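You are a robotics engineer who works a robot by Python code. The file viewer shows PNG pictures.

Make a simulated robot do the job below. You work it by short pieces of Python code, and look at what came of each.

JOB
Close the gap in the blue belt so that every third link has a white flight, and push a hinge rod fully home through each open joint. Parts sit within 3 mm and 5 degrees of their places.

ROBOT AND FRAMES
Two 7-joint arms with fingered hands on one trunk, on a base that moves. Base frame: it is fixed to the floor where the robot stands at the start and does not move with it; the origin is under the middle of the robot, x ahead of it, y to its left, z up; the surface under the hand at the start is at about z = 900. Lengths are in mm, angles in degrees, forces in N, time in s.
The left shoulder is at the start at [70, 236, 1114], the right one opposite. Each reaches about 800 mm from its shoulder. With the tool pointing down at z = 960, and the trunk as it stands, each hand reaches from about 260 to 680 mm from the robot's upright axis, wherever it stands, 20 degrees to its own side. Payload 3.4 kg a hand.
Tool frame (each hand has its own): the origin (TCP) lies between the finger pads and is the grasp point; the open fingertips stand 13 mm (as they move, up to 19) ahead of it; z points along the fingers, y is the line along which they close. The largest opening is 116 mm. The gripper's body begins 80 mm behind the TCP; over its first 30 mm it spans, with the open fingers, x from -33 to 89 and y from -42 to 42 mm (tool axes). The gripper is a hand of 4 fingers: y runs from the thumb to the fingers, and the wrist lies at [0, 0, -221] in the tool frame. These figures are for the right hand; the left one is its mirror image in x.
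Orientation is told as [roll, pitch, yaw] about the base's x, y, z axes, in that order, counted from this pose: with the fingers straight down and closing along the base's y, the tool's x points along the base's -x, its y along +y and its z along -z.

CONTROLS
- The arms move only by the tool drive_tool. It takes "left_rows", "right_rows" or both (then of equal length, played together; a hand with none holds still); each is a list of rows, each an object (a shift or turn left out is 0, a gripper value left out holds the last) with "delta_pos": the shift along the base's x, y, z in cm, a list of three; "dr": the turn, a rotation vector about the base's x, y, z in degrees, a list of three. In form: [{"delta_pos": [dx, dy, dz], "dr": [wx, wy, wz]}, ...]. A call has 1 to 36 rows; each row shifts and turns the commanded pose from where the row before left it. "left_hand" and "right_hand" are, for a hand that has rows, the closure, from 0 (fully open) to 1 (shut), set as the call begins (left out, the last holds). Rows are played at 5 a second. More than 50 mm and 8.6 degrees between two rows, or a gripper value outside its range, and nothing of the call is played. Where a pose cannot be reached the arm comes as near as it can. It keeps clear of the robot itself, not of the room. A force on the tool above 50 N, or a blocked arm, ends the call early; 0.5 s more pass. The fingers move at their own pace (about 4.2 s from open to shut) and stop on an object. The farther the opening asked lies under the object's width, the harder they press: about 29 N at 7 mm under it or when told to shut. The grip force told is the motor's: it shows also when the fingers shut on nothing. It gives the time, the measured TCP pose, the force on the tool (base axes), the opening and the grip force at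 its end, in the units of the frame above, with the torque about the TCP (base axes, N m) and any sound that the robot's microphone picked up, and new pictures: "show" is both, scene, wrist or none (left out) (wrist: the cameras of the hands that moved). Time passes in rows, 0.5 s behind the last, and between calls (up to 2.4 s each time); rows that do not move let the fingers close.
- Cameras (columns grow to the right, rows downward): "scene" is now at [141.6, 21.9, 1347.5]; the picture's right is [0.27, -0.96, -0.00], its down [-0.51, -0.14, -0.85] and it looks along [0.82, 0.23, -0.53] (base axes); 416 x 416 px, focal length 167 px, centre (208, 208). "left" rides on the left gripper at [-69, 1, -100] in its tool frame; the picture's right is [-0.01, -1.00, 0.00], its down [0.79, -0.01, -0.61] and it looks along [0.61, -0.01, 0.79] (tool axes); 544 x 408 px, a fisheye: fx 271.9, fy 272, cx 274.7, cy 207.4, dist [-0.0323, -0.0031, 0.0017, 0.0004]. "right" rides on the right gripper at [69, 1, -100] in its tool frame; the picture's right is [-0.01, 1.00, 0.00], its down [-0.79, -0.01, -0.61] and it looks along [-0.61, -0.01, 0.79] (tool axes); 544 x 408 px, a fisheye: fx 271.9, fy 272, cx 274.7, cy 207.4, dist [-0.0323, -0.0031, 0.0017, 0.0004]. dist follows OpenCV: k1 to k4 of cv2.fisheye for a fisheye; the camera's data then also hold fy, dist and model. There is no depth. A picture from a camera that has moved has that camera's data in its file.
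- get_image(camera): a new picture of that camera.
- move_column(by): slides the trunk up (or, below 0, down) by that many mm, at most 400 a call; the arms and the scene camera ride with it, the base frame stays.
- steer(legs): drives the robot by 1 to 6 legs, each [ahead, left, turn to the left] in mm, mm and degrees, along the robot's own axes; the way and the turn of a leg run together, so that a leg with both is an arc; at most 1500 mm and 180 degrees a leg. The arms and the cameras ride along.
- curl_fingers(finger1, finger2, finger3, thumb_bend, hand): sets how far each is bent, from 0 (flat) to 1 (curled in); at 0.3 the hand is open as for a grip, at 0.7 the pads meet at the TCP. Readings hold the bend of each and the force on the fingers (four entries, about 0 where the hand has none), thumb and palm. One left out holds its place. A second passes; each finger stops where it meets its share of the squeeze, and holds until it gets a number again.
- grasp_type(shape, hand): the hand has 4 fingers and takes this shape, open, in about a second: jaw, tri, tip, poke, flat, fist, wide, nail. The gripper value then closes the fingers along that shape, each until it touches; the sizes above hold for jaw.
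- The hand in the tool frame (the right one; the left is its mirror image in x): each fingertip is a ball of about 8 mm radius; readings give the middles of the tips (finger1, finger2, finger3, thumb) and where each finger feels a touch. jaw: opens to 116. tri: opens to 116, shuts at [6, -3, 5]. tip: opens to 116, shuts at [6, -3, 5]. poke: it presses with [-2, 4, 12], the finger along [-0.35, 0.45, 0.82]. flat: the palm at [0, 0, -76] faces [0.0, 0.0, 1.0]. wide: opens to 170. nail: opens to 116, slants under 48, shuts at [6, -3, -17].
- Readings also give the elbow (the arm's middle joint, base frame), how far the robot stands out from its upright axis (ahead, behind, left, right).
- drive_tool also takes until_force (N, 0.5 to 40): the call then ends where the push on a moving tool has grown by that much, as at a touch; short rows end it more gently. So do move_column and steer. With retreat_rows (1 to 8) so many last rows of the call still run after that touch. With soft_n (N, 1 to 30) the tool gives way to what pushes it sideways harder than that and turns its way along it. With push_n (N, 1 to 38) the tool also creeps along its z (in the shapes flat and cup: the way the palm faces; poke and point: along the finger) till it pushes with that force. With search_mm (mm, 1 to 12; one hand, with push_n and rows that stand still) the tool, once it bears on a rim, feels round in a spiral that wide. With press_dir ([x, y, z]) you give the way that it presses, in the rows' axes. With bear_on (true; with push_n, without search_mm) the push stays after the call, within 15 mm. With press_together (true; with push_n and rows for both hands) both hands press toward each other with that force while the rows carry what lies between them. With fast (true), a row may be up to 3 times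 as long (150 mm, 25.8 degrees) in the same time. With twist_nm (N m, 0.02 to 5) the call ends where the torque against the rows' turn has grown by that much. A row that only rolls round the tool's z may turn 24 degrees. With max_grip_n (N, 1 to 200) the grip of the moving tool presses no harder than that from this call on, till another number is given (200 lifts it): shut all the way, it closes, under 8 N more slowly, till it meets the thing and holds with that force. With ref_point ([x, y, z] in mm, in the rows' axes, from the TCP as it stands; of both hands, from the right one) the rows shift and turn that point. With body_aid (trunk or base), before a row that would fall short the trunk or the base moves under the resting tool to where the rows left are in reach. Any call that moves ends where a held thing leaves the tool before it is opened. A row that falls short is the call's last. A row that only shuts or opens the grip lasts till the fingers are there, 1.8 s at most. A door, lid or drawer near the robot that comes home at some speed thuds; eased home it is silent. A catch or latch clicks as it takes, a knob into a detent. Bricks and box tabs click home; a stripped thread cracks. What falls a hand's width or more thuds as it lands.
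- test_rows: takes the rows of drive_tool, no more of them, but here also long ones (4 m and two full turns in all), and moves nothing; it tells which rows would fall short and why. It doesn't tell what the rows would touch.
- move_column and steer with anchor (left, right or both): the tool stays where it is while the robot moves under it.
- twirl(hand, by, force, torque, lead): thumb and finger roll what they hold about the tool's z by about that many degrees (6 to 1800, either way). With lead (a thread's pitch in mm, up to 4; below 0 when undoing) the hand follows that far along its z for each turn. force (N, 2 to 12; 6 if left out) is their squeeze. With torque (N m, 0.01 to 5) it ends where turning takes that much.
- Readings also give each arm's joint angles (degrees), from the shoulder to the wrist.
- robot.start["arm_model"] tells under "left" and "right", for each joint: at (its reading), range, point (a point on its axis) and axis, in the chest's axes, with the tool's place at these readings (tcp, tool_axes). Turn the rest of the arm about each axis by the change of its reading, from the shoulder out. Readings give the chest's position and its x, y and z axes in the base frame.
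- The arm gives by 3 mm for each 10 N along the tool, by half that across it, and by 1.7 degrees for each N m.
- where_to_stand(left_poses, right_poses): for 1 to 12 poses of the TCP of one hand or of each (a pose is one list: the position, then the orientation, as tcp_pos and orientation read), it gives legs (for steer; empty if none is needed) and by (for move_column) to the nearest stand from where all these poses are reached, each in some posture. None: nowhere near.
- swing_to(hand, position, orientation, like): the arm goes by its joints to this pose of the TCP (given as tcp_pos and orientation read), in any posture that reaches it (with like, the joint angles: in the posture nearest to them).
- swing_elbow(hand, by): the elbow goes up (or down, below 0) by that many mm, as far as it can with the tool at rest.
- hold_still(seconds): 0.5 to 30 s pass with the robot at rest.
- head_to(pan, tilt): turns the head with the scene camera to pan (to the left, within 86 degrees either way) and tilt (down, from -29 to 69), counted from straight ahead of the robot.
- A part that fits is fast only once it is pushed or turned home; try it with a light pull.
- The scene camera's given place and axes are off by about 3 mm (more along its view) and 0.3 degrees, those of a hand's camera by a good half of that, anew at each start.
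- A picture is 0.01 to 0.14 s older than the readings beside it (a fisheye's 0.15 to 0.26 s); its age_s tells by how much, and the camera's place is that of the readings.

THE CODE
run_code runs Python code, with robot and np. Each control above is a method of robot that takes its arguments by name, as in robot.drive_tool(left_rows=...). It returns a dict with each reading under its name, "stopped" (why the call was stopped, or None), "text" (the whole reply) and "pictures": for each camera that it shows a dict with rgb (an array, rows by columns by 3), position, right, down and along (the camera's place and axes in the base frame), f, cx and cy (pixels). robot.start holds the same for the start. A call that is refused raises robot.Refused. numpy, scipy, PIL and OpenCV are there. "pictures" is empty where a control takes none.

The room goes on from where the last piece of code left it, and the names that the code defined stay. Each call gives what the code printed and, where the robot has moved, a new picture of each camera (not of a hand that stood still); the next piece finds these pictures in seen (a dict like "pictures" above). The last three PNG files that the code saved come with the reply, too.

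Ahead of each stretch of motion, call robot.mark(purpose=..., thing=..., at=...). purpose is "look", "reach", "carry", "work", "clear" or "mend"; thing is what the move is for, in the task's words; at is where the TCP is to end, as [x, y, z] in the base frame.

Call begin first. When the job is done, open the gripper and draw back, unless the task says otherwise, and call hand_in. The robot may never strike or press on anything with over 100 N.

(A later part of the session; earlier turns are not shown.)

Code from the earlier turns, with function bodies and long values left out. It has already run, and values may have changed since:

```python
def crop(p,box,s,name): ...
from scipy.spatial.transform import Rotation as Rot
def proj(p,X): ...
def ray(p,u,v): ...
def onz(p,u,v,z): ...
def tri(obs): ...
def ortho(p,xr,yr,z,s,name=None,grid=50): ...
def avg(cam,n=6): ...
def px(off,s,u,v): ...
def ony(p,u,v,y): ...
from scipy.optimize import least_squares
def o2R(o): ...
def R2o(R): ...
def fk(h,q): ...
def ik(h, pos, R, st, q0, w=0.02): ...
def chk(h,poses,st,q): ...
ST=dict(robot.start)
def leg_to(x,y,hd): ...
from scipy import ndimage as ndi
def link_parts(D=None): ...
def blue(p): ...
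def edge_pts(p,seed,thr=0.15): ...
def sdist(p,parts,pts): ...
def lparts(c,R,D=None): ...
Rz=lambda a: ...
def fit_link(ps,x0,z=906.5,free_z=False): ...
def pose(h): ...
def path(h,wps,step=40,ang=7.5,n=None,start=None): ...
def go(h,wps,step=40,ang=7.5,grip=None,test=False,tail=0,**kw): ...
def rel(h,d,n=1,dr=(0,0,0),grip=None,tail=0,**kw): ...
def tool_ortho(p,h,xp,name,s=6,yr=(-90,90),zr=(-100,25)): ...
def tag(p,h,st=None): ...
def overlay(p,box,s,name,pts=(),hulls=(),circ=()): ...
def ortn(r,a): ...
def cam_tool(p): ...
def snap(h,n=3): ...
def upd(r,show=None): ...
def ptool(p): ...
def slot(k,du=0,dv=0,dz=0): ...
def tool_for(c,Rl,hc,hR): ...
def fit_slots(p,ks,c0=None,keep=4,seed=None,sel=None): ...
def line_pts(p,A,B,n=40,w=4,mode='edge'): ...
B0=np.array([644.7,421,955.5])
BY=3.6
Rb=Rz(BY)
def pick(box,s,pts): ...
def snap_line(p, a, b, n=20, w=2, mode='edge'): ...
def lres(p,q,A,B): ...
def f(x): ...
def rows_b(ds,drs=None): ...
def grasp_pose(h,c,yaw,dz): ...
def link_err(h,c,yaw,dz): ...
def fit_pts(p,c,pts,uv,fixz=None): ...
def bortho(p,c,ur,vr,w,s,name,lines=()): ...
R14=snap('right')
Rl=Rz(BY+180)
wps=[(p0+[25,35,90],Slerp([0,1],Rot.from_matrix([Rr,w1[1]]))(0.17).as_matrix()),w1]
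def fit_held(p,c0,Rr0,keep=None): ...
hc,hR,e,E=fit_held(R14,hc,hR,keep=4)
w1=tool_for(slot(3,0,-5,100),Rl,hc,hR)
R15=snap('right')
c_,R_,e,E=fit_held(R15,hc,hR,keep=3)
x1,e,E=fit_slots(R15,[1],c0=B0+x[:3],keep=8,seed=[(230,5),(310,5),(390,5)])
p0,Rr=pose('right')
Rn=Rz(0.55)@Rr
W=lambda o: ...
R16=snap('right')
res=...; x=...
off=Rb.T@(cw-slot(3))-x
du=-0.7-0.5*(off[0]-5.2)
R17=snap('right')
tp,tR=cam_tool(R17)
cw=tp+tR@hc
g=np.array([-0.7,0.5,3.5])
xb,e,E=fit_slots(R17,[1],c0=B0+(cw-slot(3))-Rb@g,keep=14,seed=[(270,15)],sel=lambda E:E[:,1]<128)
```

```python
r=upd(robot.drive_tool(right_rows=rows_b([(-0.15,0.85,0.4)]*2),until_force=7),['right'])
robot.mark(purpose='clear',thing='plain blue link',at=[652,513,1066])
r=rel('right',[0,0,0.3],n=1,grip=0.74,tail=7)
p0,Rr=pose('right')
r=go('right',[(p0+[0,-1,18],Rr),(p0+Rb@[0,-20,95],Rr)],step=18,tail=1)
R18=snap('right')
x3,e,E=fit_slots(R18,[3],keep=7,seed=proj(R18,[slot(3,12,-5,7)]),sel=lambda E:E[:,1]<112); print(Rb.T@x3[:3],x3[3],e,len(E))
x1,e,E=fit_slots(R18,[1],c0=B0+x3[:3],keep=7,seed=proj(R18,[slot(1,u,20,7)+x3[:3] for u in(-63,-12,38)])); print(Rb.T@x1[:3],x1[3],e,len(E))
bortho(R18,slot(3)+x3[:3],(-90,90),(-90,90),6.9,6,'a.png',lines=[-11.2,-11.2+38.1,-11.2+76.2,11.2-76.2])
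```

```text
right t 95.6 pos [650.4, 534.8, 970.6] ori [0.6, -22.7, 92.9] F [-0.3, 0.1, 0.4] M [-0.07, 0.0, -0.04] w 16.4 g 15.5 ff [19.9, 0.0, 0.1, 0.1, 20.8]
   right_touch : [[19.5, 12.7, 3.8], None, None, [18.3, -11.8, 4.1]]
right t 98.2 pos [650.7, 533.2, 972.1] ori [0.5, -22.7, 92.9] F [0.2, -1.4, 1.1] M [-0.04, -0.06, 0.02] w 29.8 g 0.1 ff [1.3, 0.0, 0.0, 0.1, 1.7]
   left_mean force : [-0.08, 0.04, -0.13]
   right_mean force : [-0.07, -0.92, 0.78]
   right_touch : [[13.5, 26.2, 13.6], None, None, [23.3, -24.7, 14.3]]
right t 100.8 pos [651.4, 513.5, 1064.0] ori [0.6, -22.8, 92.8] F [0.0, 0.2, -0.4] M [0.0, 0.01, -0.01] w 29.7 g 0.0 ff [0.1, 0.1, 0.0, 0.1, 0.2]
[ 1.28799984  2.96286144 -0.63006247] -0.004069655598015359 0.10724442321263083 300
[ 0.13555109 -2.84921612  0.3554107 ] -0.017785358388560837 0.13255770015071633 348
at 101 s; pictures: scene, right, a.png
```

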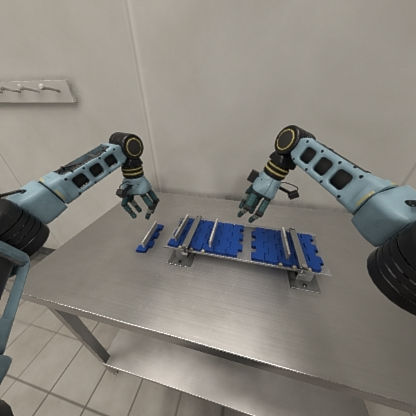

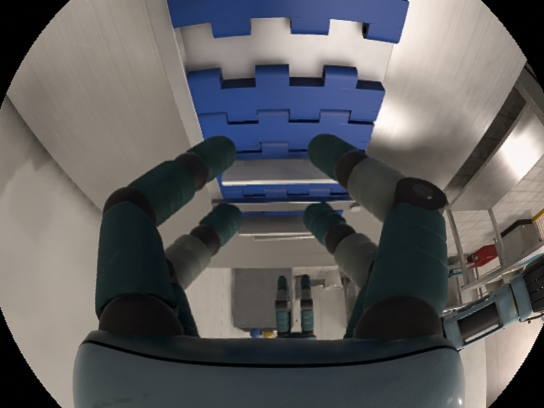

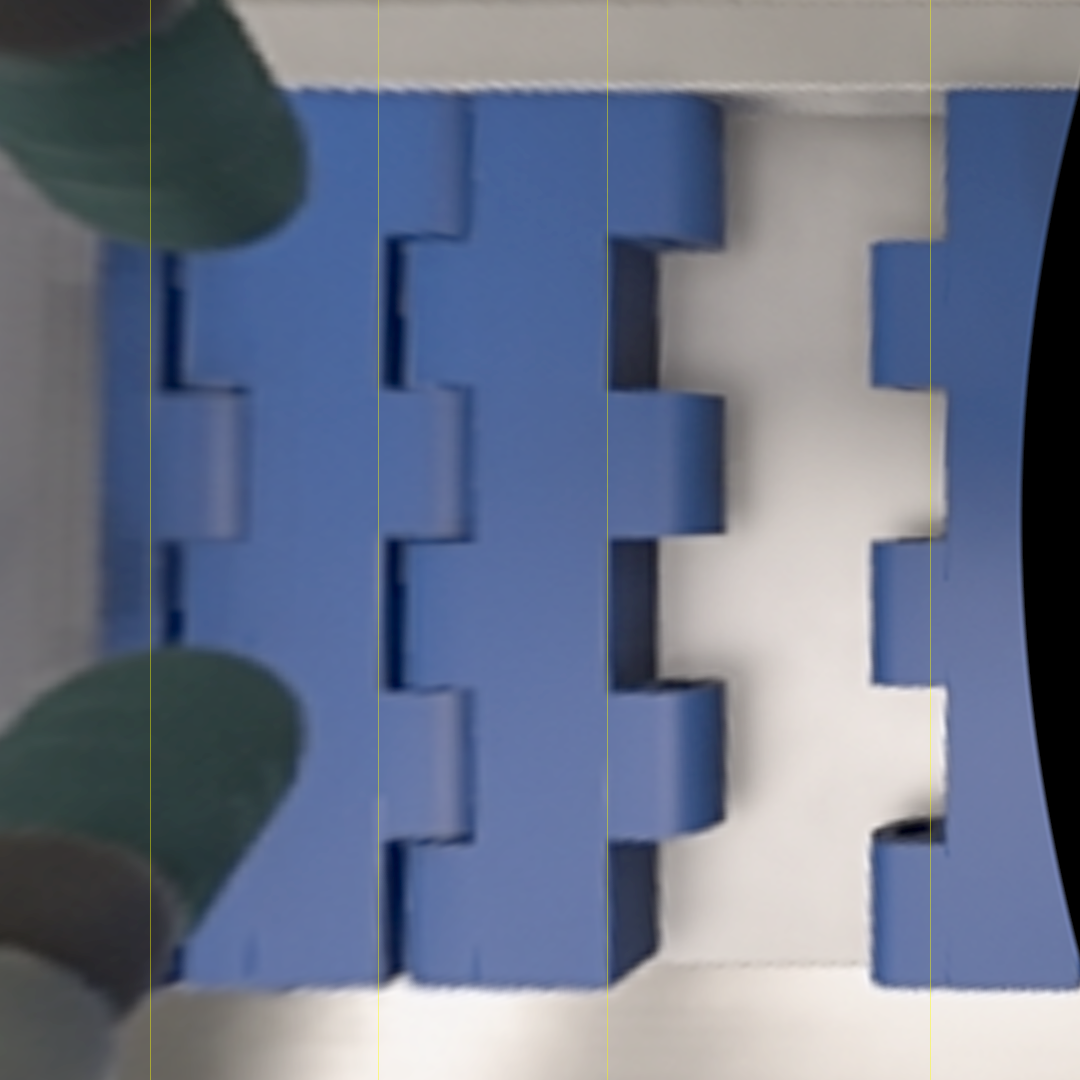

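```python
qR=np.array(ST['right_joint angles'])
RP=[('i1',(445,428,960),(0,0,3.6)),('i5a',(432,580,960),(0,0,3.6)),('i5b',(530,587,960),(0,0,3.6)),('mid',(520,200,1030),(0,0,45)),('r1',(606,-19,928),(0,0,88)),('r5up',(748,-24,990),(0,0,88)),('r5',(748,-24,928),(0,0,88))]
for st in [(70,250,40,1114),(70,280,45,1114),(70,300,60,1114),(70,270,30,1114),(70,220,35,1114)]:
    print(st); chk('right',RP,st,qR)
def fit_flight(p,x0):
    mk=lambda x:lparts(np.array([x[0],x[1],x[3]]),Rz(x[2]))
    E=edge_pts(p,proj(p,np.array([x0[0],x0[1],x0[3]])+np.array([[-66,15,7],[12,-18,7],[-12,18,7]])@Rz(x0[2]).T))
    f=lambda x:sdist(p,mk(x),E); s=least_squares(f,x0,loss='soft_l1',f_scale=0.5); s=least_squares(f,s.x,loss='cauchy',f_scale=0.4)
    return s.x,np.median(abs(s.fun))
L14=snap('left'); xF,e=fit_flight(L14,[603,855,9,907]); print(xF,e,cam_tool(L14)[0])
```

```text
(70, 250, 40, 1114)
   right i1 err 0.0 [ 129.   35. -119.  114.  117.  -74.   14.] elbow [ 509.  139. 1253.]
   right i5a err 0.0 [ 116.    5. -114.   75.  122.  -79.    7.] elbow [ 464.  280. 1227.]
   right i5b err 0.0 [ 110.    5. -116.   54.  121.  -84.  -10.] elbow [ 471.  288. 1199.]
   right mid err 0.0 [ 128.   90.  -99.  131.  110. -112.  -50.] elbow [ 469.  -75. 1130.]
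   right r1 err 0.0 [ 113.  123.  -96.  114.   84. -107. -147.] elbow [ 342. -144. 1062.]
   right r5up err 0.0 [ 114.   92.  -95.   70.   82. -108. -161.] elbow [ 463.  -82. 1120.]
   right r5 err 0.0 [ 110.   95. -101.   74.   86.  -98. -160.] elbow [ 453.  -91. 1110.]
(70, 280, 45, 1114)
   right i1 err 0.0 [ 130.   50. -119.  126.  112.  -79.   18.] elbow [ 533.  140. 1228.]
   right i5a err 0.0 [ 118.   20. -113.   91.  117.  -78.   15.] elbow [ 501.  287. 1230.]
   right i5b err 0.0 [ 114.   22. -115.   75.  116.  -82.   -2.] elbow [ 512.  284. 1211.]
   right mid err 0.0 [ 103.  106.  -70.  135.  112. -115.  -56.] elbow [ 441.  -60. 1113.]
   right r1 err 0.0 [  96.  134.  -86.  112.   89. -100. -156.] elbow [ 319. -107. 1097.]
   right r5up err 0.0 [  97.  101.  -76.   68.   81. -109. -168.] elbow [ 459.  -47. 1118.]
   right r5 err 0.0 [  95.  105.  -87.   71.   86.  -97. -167.] elbow [ 447.  -56. 1113.]
(70, 300, 60, 1114)
   right i1 err 0.0 [108.  85. -92. 143. 104. -98.  25.] elbow [ 565.  152. 1130.]
   right i5a err 0.0 [104.  51. -94. 114. 101. -93.  29.] elbow [ 570.  309. 1160.]
   right i5b err 0.0 [103.  56. -95. 100.  98. -95.  10.] elbow [ 575.  287. 1153.]
   right mid err 0.0 [  95.  142.  -59.  139.  115. -115.  -74.] elbow [ 367.  -24. 1112.]
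   right r1 err 27.4 [ 110.  147.  -80.   97.   75. -115. -172.] elbow [ 354.  -17. 1045.]
   right r5up err 23.3 [  81.  127.  -72.   70.   90. -101. -172.] elbow [ 438.    5. 1146.]
   right r5 err 19.9 [  86.  128.  -84.   72.   90.  -93. -172.] elbow [ 434.    2. 1128.]
(70, 270, 30, 1114)
   right i1 err 0.0 [ 132.   21. -122.  108.  125.  -68.    5.] elbow [ 463.  140. 1280.]
   right i5a err 0.0 [ 119.   -8. -117.   66.  130.  -77.   -1.] elbow [ 422.  280. 1232.]
   right i5b err 0.0 [ 109.  -12. -120.   38.  128.  -86.  -20.] elbow [ 424.  301. 1187.]
   right mid err 0.0 [ 132.   76. -108.  125.  112. -103.  -55.] elbow [ 441.  -83. 1170.]
   right r1 err 0.0 [ 120.  108. -107.  109.   85. -104. -146.] elbow [ 341. -152. 1078.]
   right r5up err 0.0 [ 116.   75. -106.   61.   91. -101. -163.] elbow [ 454.  -74. 1151.]
   right r5 err 0.0 [ 110.   78. -109.   65.   94.  -92. -162.] elbow [ 449.  -81. 1135.]
(70, 220, 35, 1114)
   right i1 err 0.0 [ 142.    9. -137.  102.  144.  -59.   -5.] elbow [ 423.  157. 1319.]
   right i5a err 0.0 [ 122.  -17. -133.   53.  148.  -76.   -9.] elbow [ 388.  283. 1233.]
   right i5b err 5.6 [ 102.  -23. -134.   12.  140.  -92.  -28.] elbow [ 387.  312. 1146.]
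   right mid err 0.0 [ 140.   73. -117.  124.  114. -100.  -50.] elbow [ 469.  -94. 1187.]
   right r1 err 0.0 [ 125.  112. -109.  115.   84. -107. -139.] elbow [ 363. -180. 1061.]
   right r5up err 0.0 [ 122.   81. -109.   70.   90. -103. -155.] elbow [ 465. -112. 1142.]
   right r5 err 0.0 [ 116.   84. -113.   73.   92.  -94. -154.] elbow [ 459. -120. 1129.]
[610.59973941 857.66002545   9.25386239 907.70221346] 0.28468463504583497 [ 603.41841742  860.21906559 1028.9382562 ]
at 101 s; pictures: none, as the robot has not moved
```

```python
S3=(76,245,36); x0,y0,h0=ST['robot x, y, heading']; Tr=Rz(h0-S3[2])
pre=Tr@(np.array([610,-25,1060.])-[S3[0],S3[1],0])+[x0,y0,0]; Rpre=Tr@o2R([0,0,88]); print(pre,R2o(Rpre))
rr=path('right',[([560,200,1085],o2R([0,-10,70])),(pre,Rpre)])
tp,tR=cam_tool(L14); p0,Rr=pose('left'); RF=o2R([0,0,xF[2]+180])
gF=np.array([xF[0],xF[1],xF[3]+27])
lr=path('left',[(p0+gF-tp,RF@tR.T@Rr)],n=len(rr))
print(robot.test_rows(left_rows=lr,right_rows=rr)['text'])
```

```text
[ 341.06155384  -48.66086897 1060.        ] [ 0.  0. 53.]
right hand would fall short: row 14, 15, 16, 17 (row 14: joint 1, 6 at its end (1 is at the shoulder); short by 26.0 mm and 2.0 degrees; another posture of the arm reaches the last pose; with body_aid the robot looks for a place from which the rows are in reach)
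left fingertips at the last pose, as now bent (base frame): [[594.0, 830.0, 929.0], [631.0, 836.0, 928.0], [624.0, 881.0, 928.0], [586.0, 875.0, 929.0]]
right fingertips at the last pose, as now bent (base frame): [[312.0, -49.0, 1057.0], [335.0, -19.0, 1057.0], [372.0, -46.0, 1058.0], [349.0, -76.0, 1057.0]]
at 101 s; pictures: scene
```

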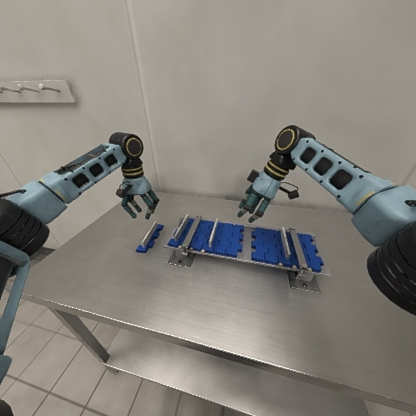

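```python
pre=Tr@(np.array([612,-22,990.])-[S3[0],S3[1],0])+[x0,y0,0]
rr=path('right',[([575,230,1045],o2R([0,-14,72])),(pre,Rpre)])
lr=path('left',[(p0+gF-tp,RF@tR.T@Rr)],n=len(rr))
t=robot.test_rows(left_rows=lr,right_rows=rr)['text']; print(t)
if t.startswith('every'):
    robot.mark(purpose='reach',thing='link with the white flight',at=gF.round().tolist())
    r=upd(robot.drive_tool(left_rows=lr+[{}],right_rows=rr+[{}],left_hand=0.8),['left','right']); print(r['right_joint angles'],r['right_elbow'])
    L15=snap('left'); tp,tR=cam_tool(L15); x,e=fit_flight(L15,xF); print(x,e,Rz(x[2]).T@(tp-[x[0],x[1],x[3]]),R2o(tR))
    overlay(L15,(100,0,450,340),3,'a.png',hulls=lparts(np.array([x[0],x[1],x[3]]),Rz(x[2]))[6:])
```

```text
every row is in reach
left fingertips at the last pose, as now bent (base frame): [[594.0, 830.0, 929.0], [631.0, 836.0, 928.0], [624.0, 881.0, 928.0], [586.0, 875.0, 929.0]]
right fingertips at the last pose, as now bent (base frame): [[315.0, -48.0, 987.0], [338.0, -18.0, 987.0], [375.0, -45.0, 988.0], [353.0, -75.0, 987.0]]
left t 105.6 pos [609.4, 854.1, 934.0] ori [-0.2, 0.2, -170.6] F [0.6, -0.3, 0.0] M [0.0, 0.0, 0.02] w 22.6 g 0.0 ff [0.1, 0.0, 0.0, 0.0, 0.0]
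right t 105.6 pos [344.6, -46.1, 992.2] ori [-0.1, -0.5, 53.5] F [-0.5, 0.0, 0.3] M [-0.01, 0.0, 0.02] w 29.7 g 0.0 ff [0.1, 0.1, 0.0, 0.1, 0.0]
[116.1, 112.3, -90.5, 112.2, 89.9, -115.1, -142.7] [66.6, -22.1, 1083.9]
[609.37034081 857.83917085   9.19154489 908.14990558] 1.6668861381024165 [-0.75602207 -1.98565253 25.30586941] [-6.61533217e-02  2.08134518e-01 -1.70582504e+02]
at 106 s; pictures: scene, right, left, a.png
```

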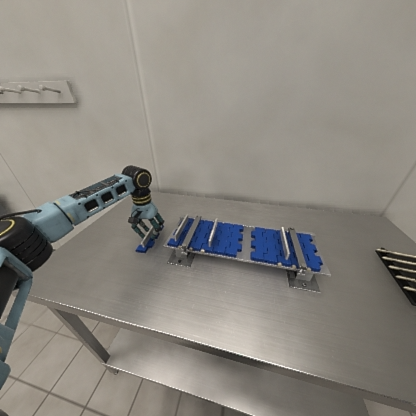

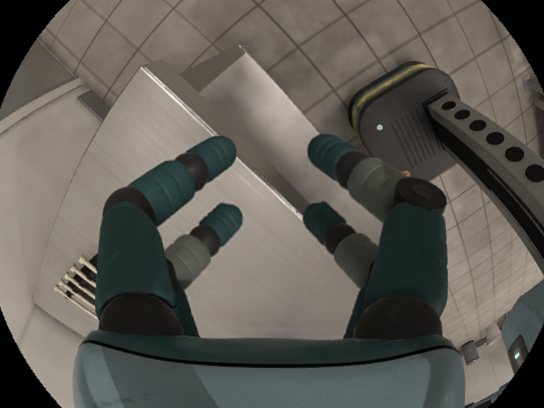

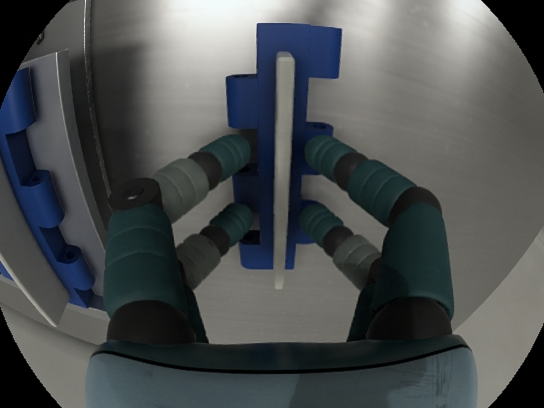

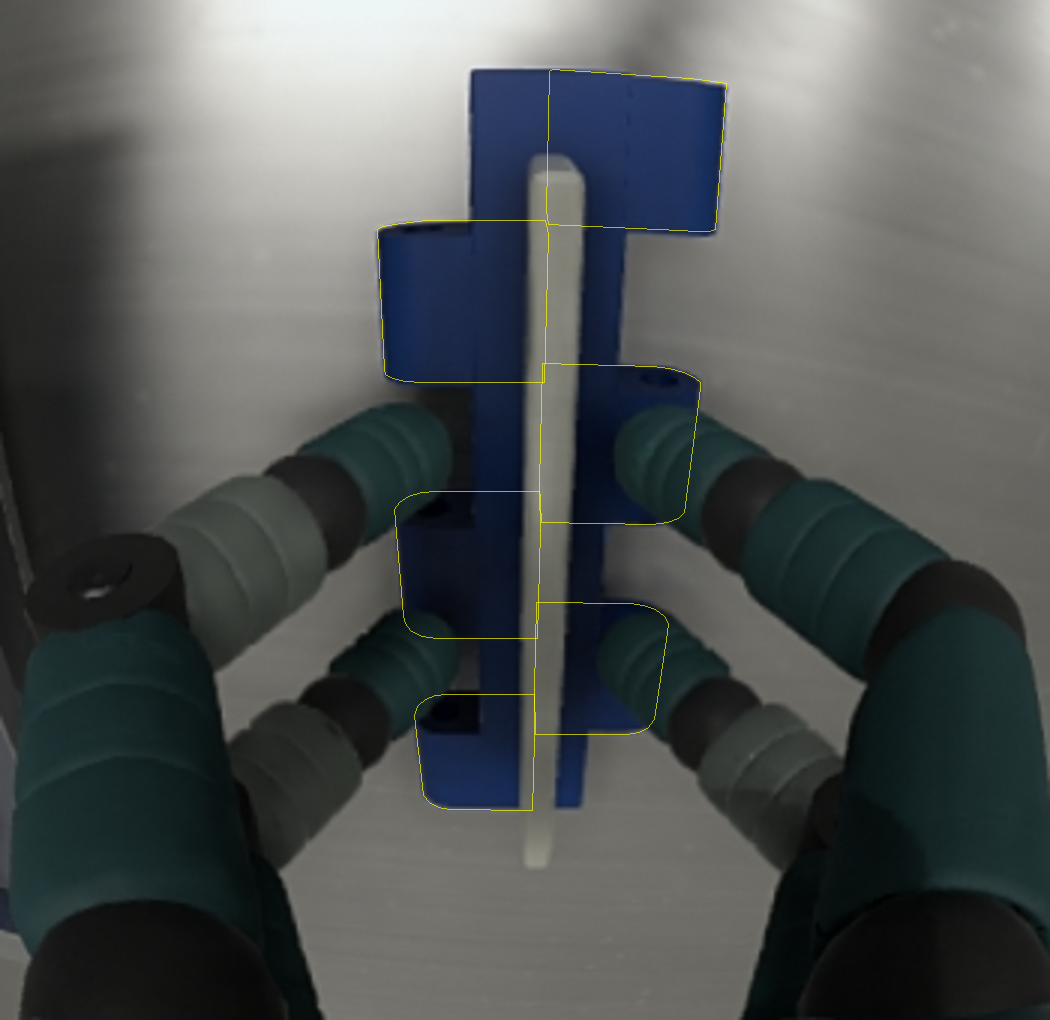

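```python
def blue(p):
    f=ndi.gaussian_filter(p['rgb'].astype(float),(0.5,0.5,0)); return (f[...,2]-f[...,1])/(f[...,2]+f[...,1]+8)*1.15
r=rel('left',Rz(9.2)@[0.5,2,0],n=2,grip=1.0,tail=6,max_grip_n=25); print(r['left_fingertips'])
robot.mark(purpose='carry',thing='link with the white flight',at=[640,498,981])
r=rel('left',[0,0,40],n=3,tail=1)
L16=snap('left'); tp,tR=cam_tool(L16)
def fit_heldF(p,c0,Rr0,keep):
    q=ptool(p); E=edge_pts(q,proj(q,c0+np.array([[-66,15,7],[-38,-18,7],[63,-18,7],[60,9,7]])@Rr0.T)); E=E[abs(sdist(q,lparts(c0,Rr0),E))<keep]
    mk=lambda x:(c0+x[:3],Rot.from_rotvec(x[3:]/50).as_matrix()@Rr0); f=lambda x:sdist(q,lparts(*mk(x)),E)
    s=least_squares(f,np.zeros(6),loss='soft_l1',f_scale=0.5); s=least_squares(f,s.x,loss='cauchy',f_scale=0.4)
    return (*mk(s.x),float(np.median(abs(s.fun))),E)
fc,fR,e,E=fit_heldF(L16,np.array([0,0,23.]),tR.T@Rz(9.3),5); print(fc,e,Rot.from_matrix(tR@fR).as_euler('xyz',degrees=True))
FL=np.array([[u,v,w] for u in np.linspace(-62,62,9) for v in(-2.5,2.5) for w in(6.9,32)])
overlay(ptool(L16),(100,0,450,340),3,'a.png',pts=E,hulls=lparts(fc,fR)[6:]+[FL@fR.T+fc])
```

```text
left t 107.3 pos [607.6, 857.2, 932.1] ori [-0.2, 0.2, -170.6] F [-0.1, -0.3, -0.6] M [0.01, -0.04, 0.03] w 1.3 g 25.1 ff [24.2, 22.7, 22.6, 0.0, 24.5]
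   left_mean force : [-0.07, 0.27, 0.46]
   left_touch : [[-19.1, 4.8, 4.9], [17.3, 2.6, 4.1], [18.5, -2.7, 4.2], [-19.9, -2.1, 4.2]]
   right_mean force : [0.21, -0.08, 0.12]
[[-19.2, 8.8, 5.4], [19.1, 8.2, 4.2], [19.1, -6.8, 4.2], [-19.6, -7.2, 4.1]]
left t 108.4 pos [607.7, 857.8, 974.6] ori [-0.1, 0.2, -170.6] F [0.1, 0.5, -1.5] M [-0.01, 0.03, 0.02] w 1.3 g 25.0 ff [24.4, 22.6, 22.3, 0.0, 24.6]
   left_touch : [[-18.7, 3.2, 4.1], [17.7, 3.3, 3.8], [19.4, -3.0, 3.9], [-19.0, -2.2, 4.3]]
[ 0.29788876  0.08488227 24.30118273] 0.1477375140418502 [ 0.55859089  1.20120515 10.31330401]
at 108 s; pictures: scene, left, a.png
```

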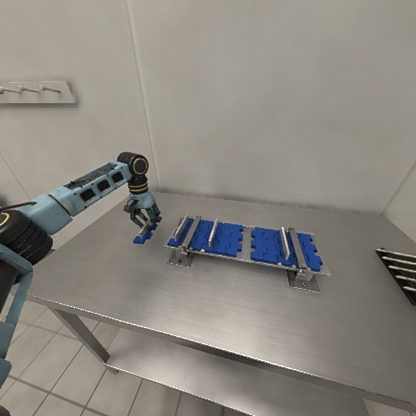

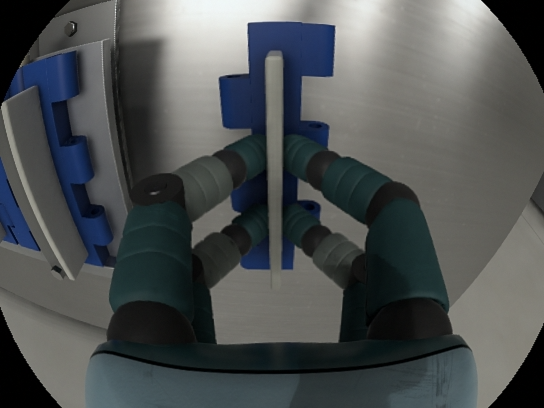

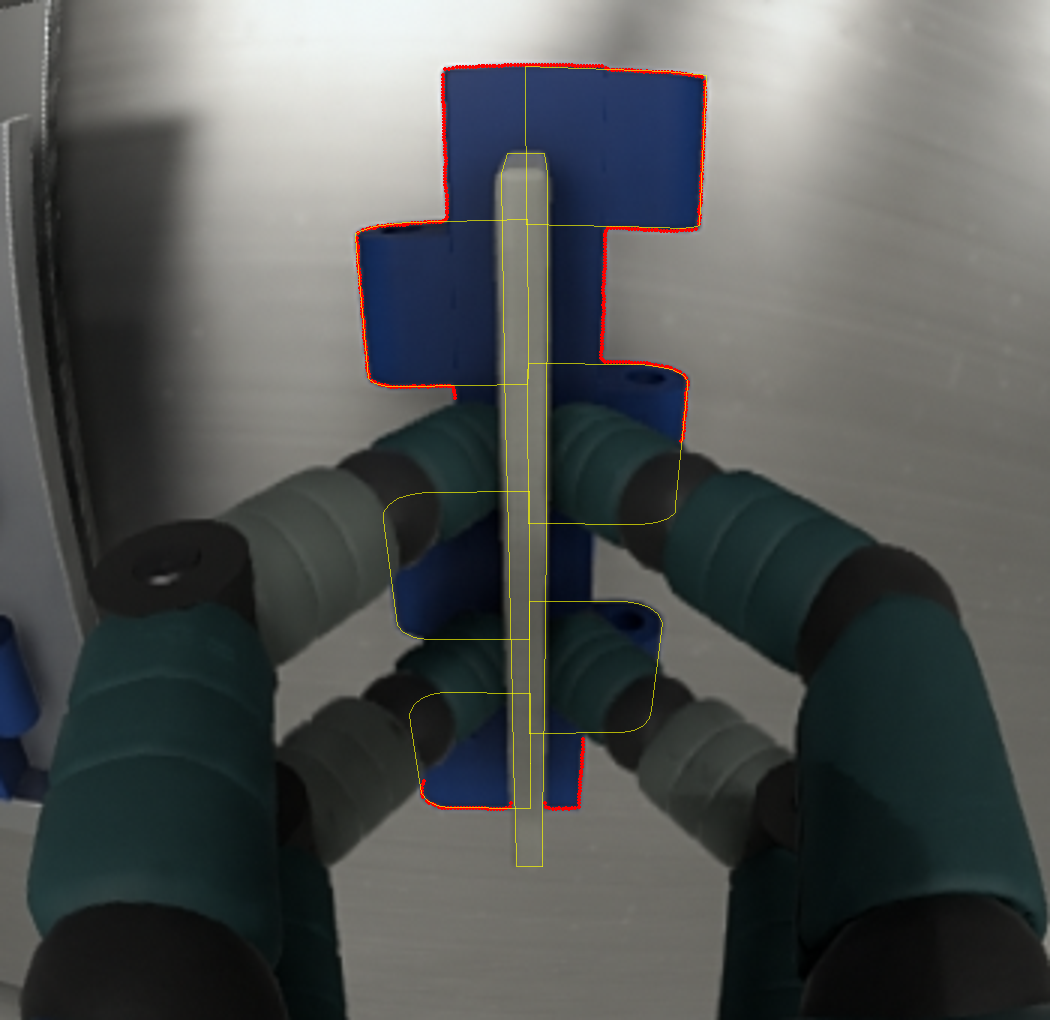

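```python
q=ptool(L16); s=least_squares(lambda x:sdist(q,lparts(x[:3],tR.T@Rz(x[3])),E),np.r_[fc,10.2],loss='cauchy',f_scale=0.4); print(s.x,np.median(abs(s.fun)))
fc=s.x[:3]; fR=tR.T@Rz(s.x[3]); p0,Rr=pose('left')
T=lambda *o:tool_for(slot(2,*o),Rb,fc,fR)
wps=[(p0+[2,-25,62],Rr),(np.array([625,670,1045.]),Rz(-3.5)@Rr),T(0,25,55),T(0,1,27)]
go('left',wps+[T(0,1,-1)],test=True)
r=go('left',wps,step=30,tail=1); print(r['left_joint angles'])
L17=snap('left'); tp,tR=cam_tool(L17); cw=tp+tR@fc; print(Rb.T@(cw-slot(2)),Rot.from_matrix(tR@fR).as_euler('xyz',degrees=True))
overlay(L17,(100,0,450,300),4,'a.png')
```

```text
[ 0.26550167  0.19154754 23.45317804 10.19073183] 0.28561608620333345
13 every row is in reach
left fingertips at the last pose, as now bent (base frame): [[622.0, 488.0, 972.0], [660.0, 491.0, 973.0], [659.0, 506.0, 973.0], [621.0, 504.0, 973.0]]
left t 112.6 pos [638.7, 496.8, 1004.6] ori [0.0, 0.1, -177.1] F [-0.2, -0.8, -0.5] M [0.03, -0.01, 0.0] w 1.7 g 24.9 ff [25.4, 23.1, 23.2, 0.0, 25.4]
   left_touch : [[-18.6, 4.1, 4.5], [18.6, 3.8, 4.8], [19.3, -3.0, 4.1], [-18.8, -2.0, 3.8]]
[99.7, -4.4, -82.3, 36.2, 90.2, -101.6, -46.8]
[ 1.12872725 -0.08284461 26.10762658] [-0.09264278  0.0775166   3.5591693 ]
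at 113 s; pictures: scene, left, a.png
```

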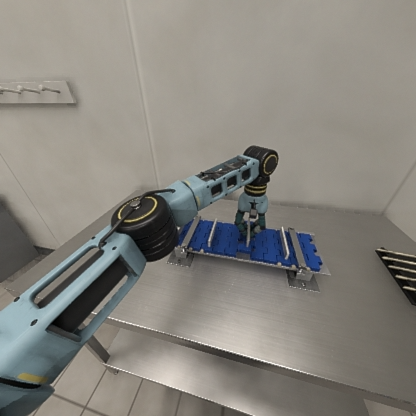

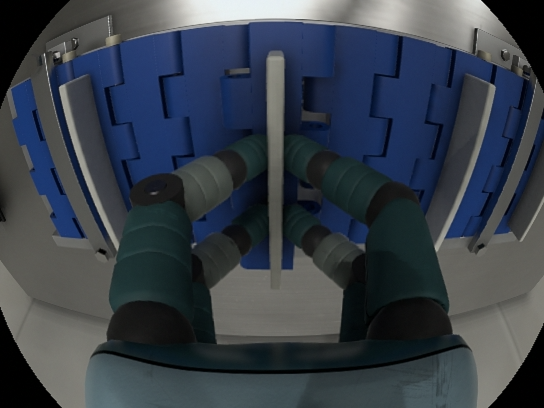

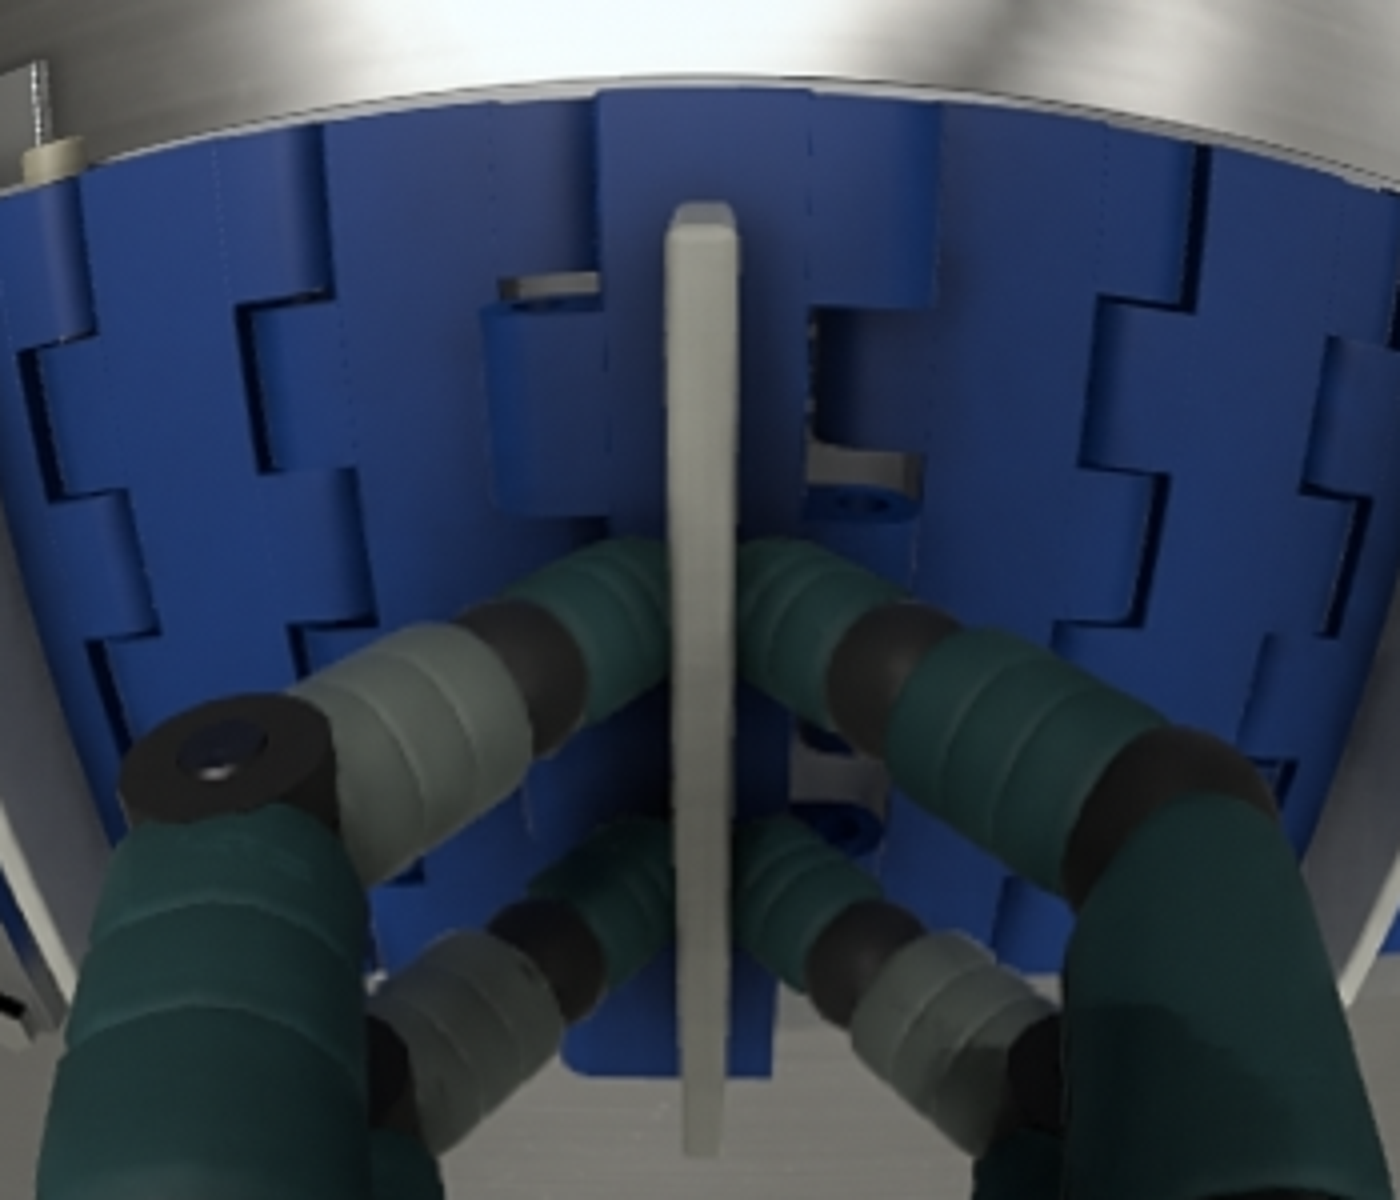

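```python
hg=39.3
pts=np.array([(-49.7,-hg-11.2,6.9),(-75,-hg-11.2,6.9),(0.8,-hg-11.2,6.9),(-51.35,hg+11.2,6.9),(-24.45,hg+11.2,6.9),(-75,hg+37-11.2,6.9),(-49.7,hg+37-11.2,6.9),(0.8,hg+37-11.2,6.9),(-24.45,-hg-37.4+11.2,6.9),(51.35,-hg-11.2,6.9)])
uv=pick((100,0),4,[(333,299),(325,124),(376,624),(1097,296),(1080,466),(1210,143),(1195,313),(1143,628),(258,472),(424,882)])
s=least_squares(lambda x:(proj(L17,slot(2,*x[:3])+pts@Rz(BY+x[3]).T)-uv).ravel(),np.zeros(4)); print(s.x,s.fun.round(1))
off=Rb.T@(cw-slot(2,*s.x[:3])); print(off)
bortho(L17,slot(2,*s.x[:3]),(-90,90),(-125,125),6.9,6,'a.png',lines=[-hg-11.2,hg+11.2,-hg+11.2,hg-11.2])
```

```text
[ 0.08353127  1.77822545  1.71046987 -0.29708303] [ 0.9 -0.9 -0.5 -1.4  0.7  0.4  0.3 -2.  -0.9  0.9  0.   0.1 -0.5  0.2
 -1.   0.8  0.4  1.1  0.5  0.8]
[ 1.04519598 -1.86107005 24.39715671]
at 113 s; pictures: a.png
```

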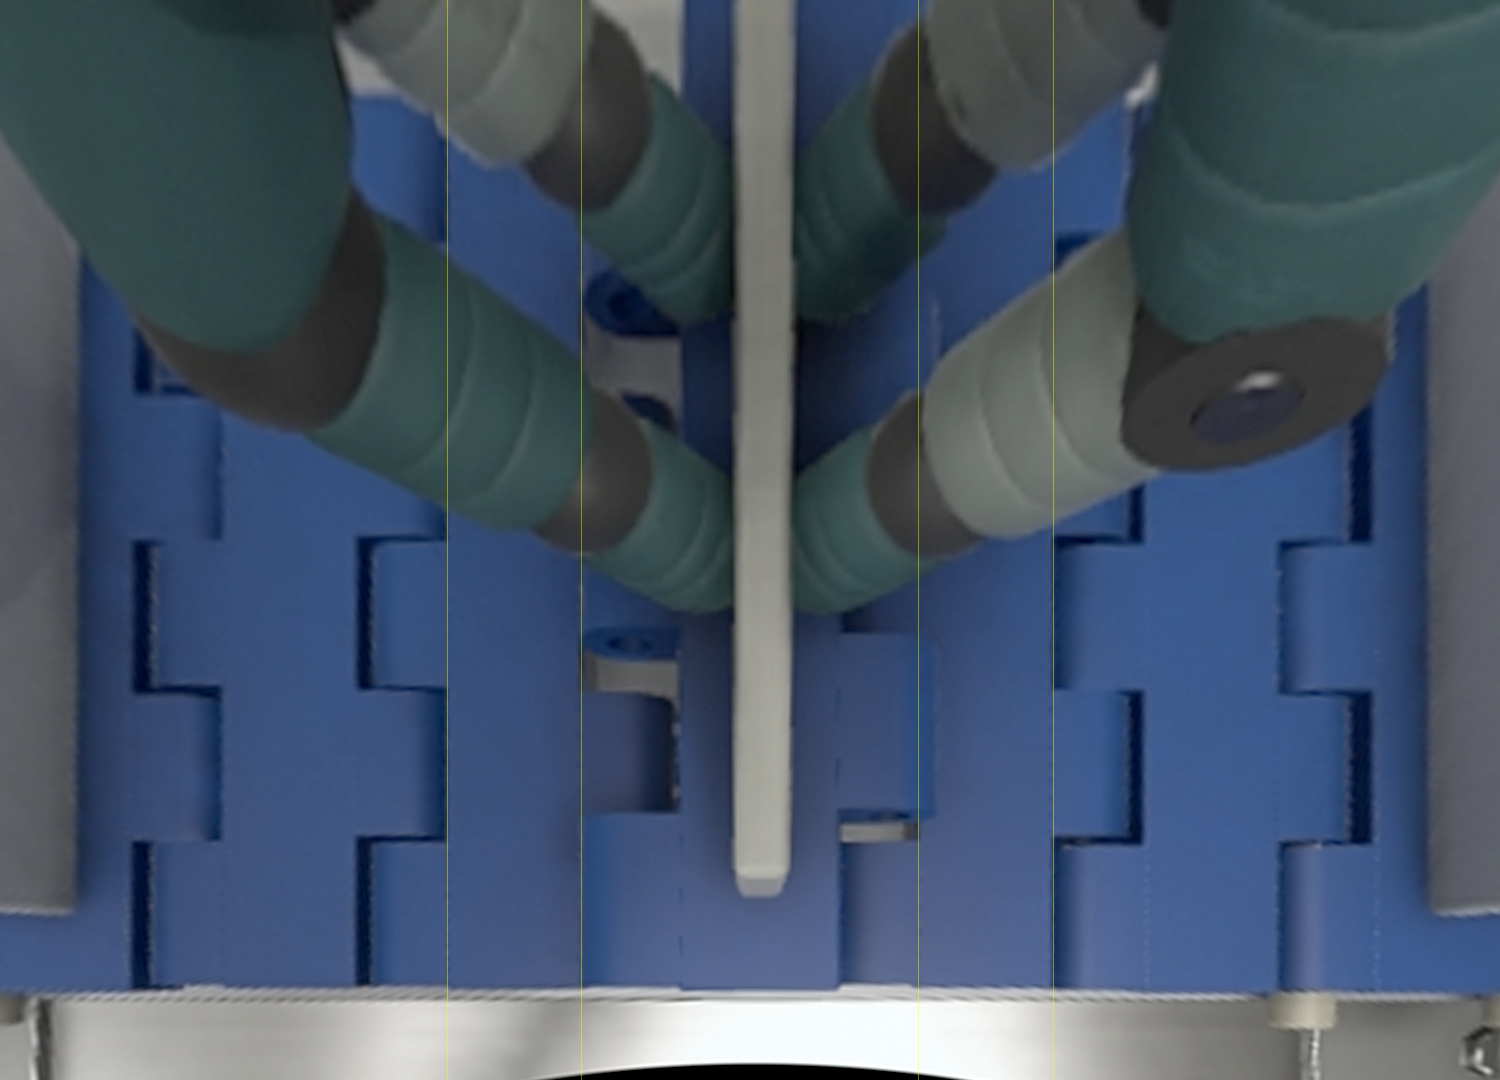

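```python
r=upd(robot.drive_tool(left_rows=rows_b([(-0.6,1,-3),(-0.4,0.8,-3),(0,0,-3),(0,0,0)])),['left'])
L18=snap('left'); tp,tR=cam_tool(L18); cw=tp+tR@fc
def register(pa,ca,pb,cb0,w=6.9):
    # find the belt's place in picture pb from its known place in pa, by the top texture beside the hand
    U,V=np.meshgrid(np.arange(-80,-15,0.7),np.r_[np.arange(-108,-36,0.7),np.arange(36,108,0.7)]); X=np.stack([U,V,np.full_like(U,w)],-1).reshape(-1,3)@Rb.T
    def hp(p):
        g=np.log(p['rgb'][...,2].astype(float)+10); return ndi.gaussian_filter(g,1.2)-ndi.gaussian_filter(g,5)
    A=ndi.map_coordinates(hp(pa),proj(pa,X+ca).T[::-1],order=1); gb=hp(pb)
    s=least_squares(lambda x:ndi.map_coordinates(gb,proj(pb,X+cb0+x-1).T[::-1],order=1)-A,np.ones(3),diff_step=0.05,loss='soft_l1',f_scale=0.05)
    return cb0+s.x-1
c17=slot(2,*s.x[:3])
c18=register(L17,c17,L18,cw-Rb@[0,0,15.4]); print(Rb.T@(cw-c18))
overlay(L18,(190,5,370,145),8,'a.png')
```

```text
left t 113.6 pos [637.7, 500.2, 994.8] ori [0.0, 0.1, -177.1] F [0.0, -0.8, -0.7] M [0.02, -0.01, 0.0] w 1.7 g 24.6 ff [25.3, 23.1, 23.3, 0.0, 25.3]
   left_touch : [[-19.6, 4.1, 3.6], [18.8, 3.6, 3.3], [19.2, -3.7, 4.4], [-19.7, -0.9, 4.1]]
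[ 0.30965397  0.7995561  15.80669471]
at 114 s; pictures: scene, left, a.png
```

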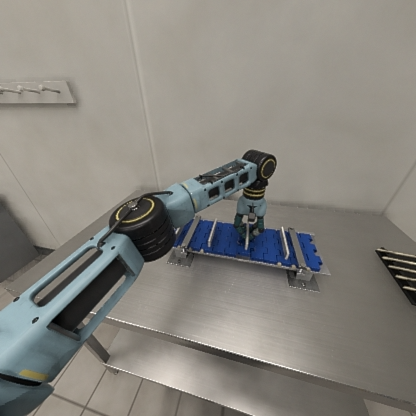

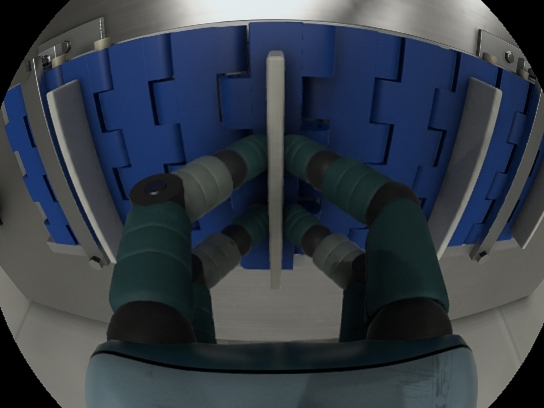

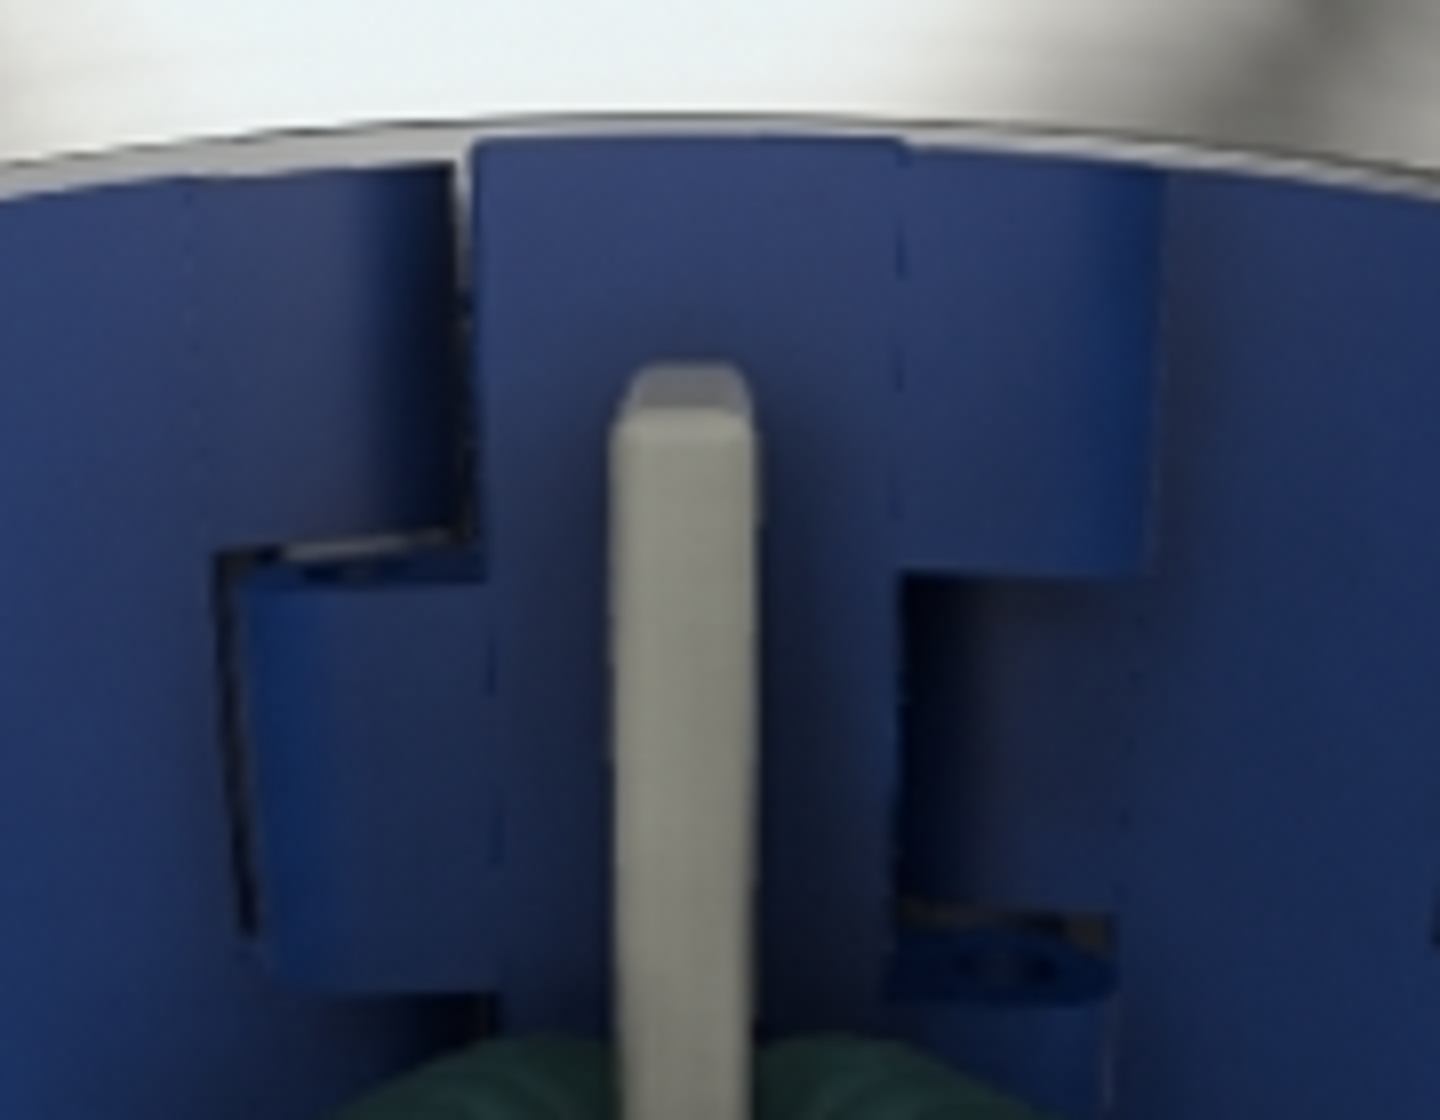

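```python
r=upd(robot.drive_tool(left_rows=rows_b([(-0.3,-0.6,-1.5)]+[(0,0,-2)]*7+[(0,0,-1)]*2+[(0,0,0)]*2),until_force=4),['left'])
L19=snap('left'); tp,tR=cam_tool(L19); cw=tp+tR@fc
c19=register(L18,c18,L19,cw-Rb@[0,0,max(0,cw[2]-c18[2])]); print(Rb.T@(cw-c19))
overlay(L19,(100,0,450,300),4,'a.png')
```

```text
STOPPED: stopped in row 10 (left hand): the force on the tool changed by as much as was asked; the commanded pose now lies on the row's line, as far along as the tool got
left t 116.0 pos [640.4, 499.2, 981.1] ori [0.0, 0.1, -177.1] F [-0.1, 0.3, -0.5] M [-0.04, -0.05, -0.01] w 1.9 g 25.5 ff [24.2, 24.6, 23.7, 0.0, 24.4]
   left_touch : [[-19.5, 2.6, 3.9], [19.1, 1.7, 4.1], [18.6, -3.3, 4.1], [-17.9, -3.2, 3.9]]
[0.19288608 0.84625526 1.24982863]
at 116 s; pictures: scene, left, a.png
```

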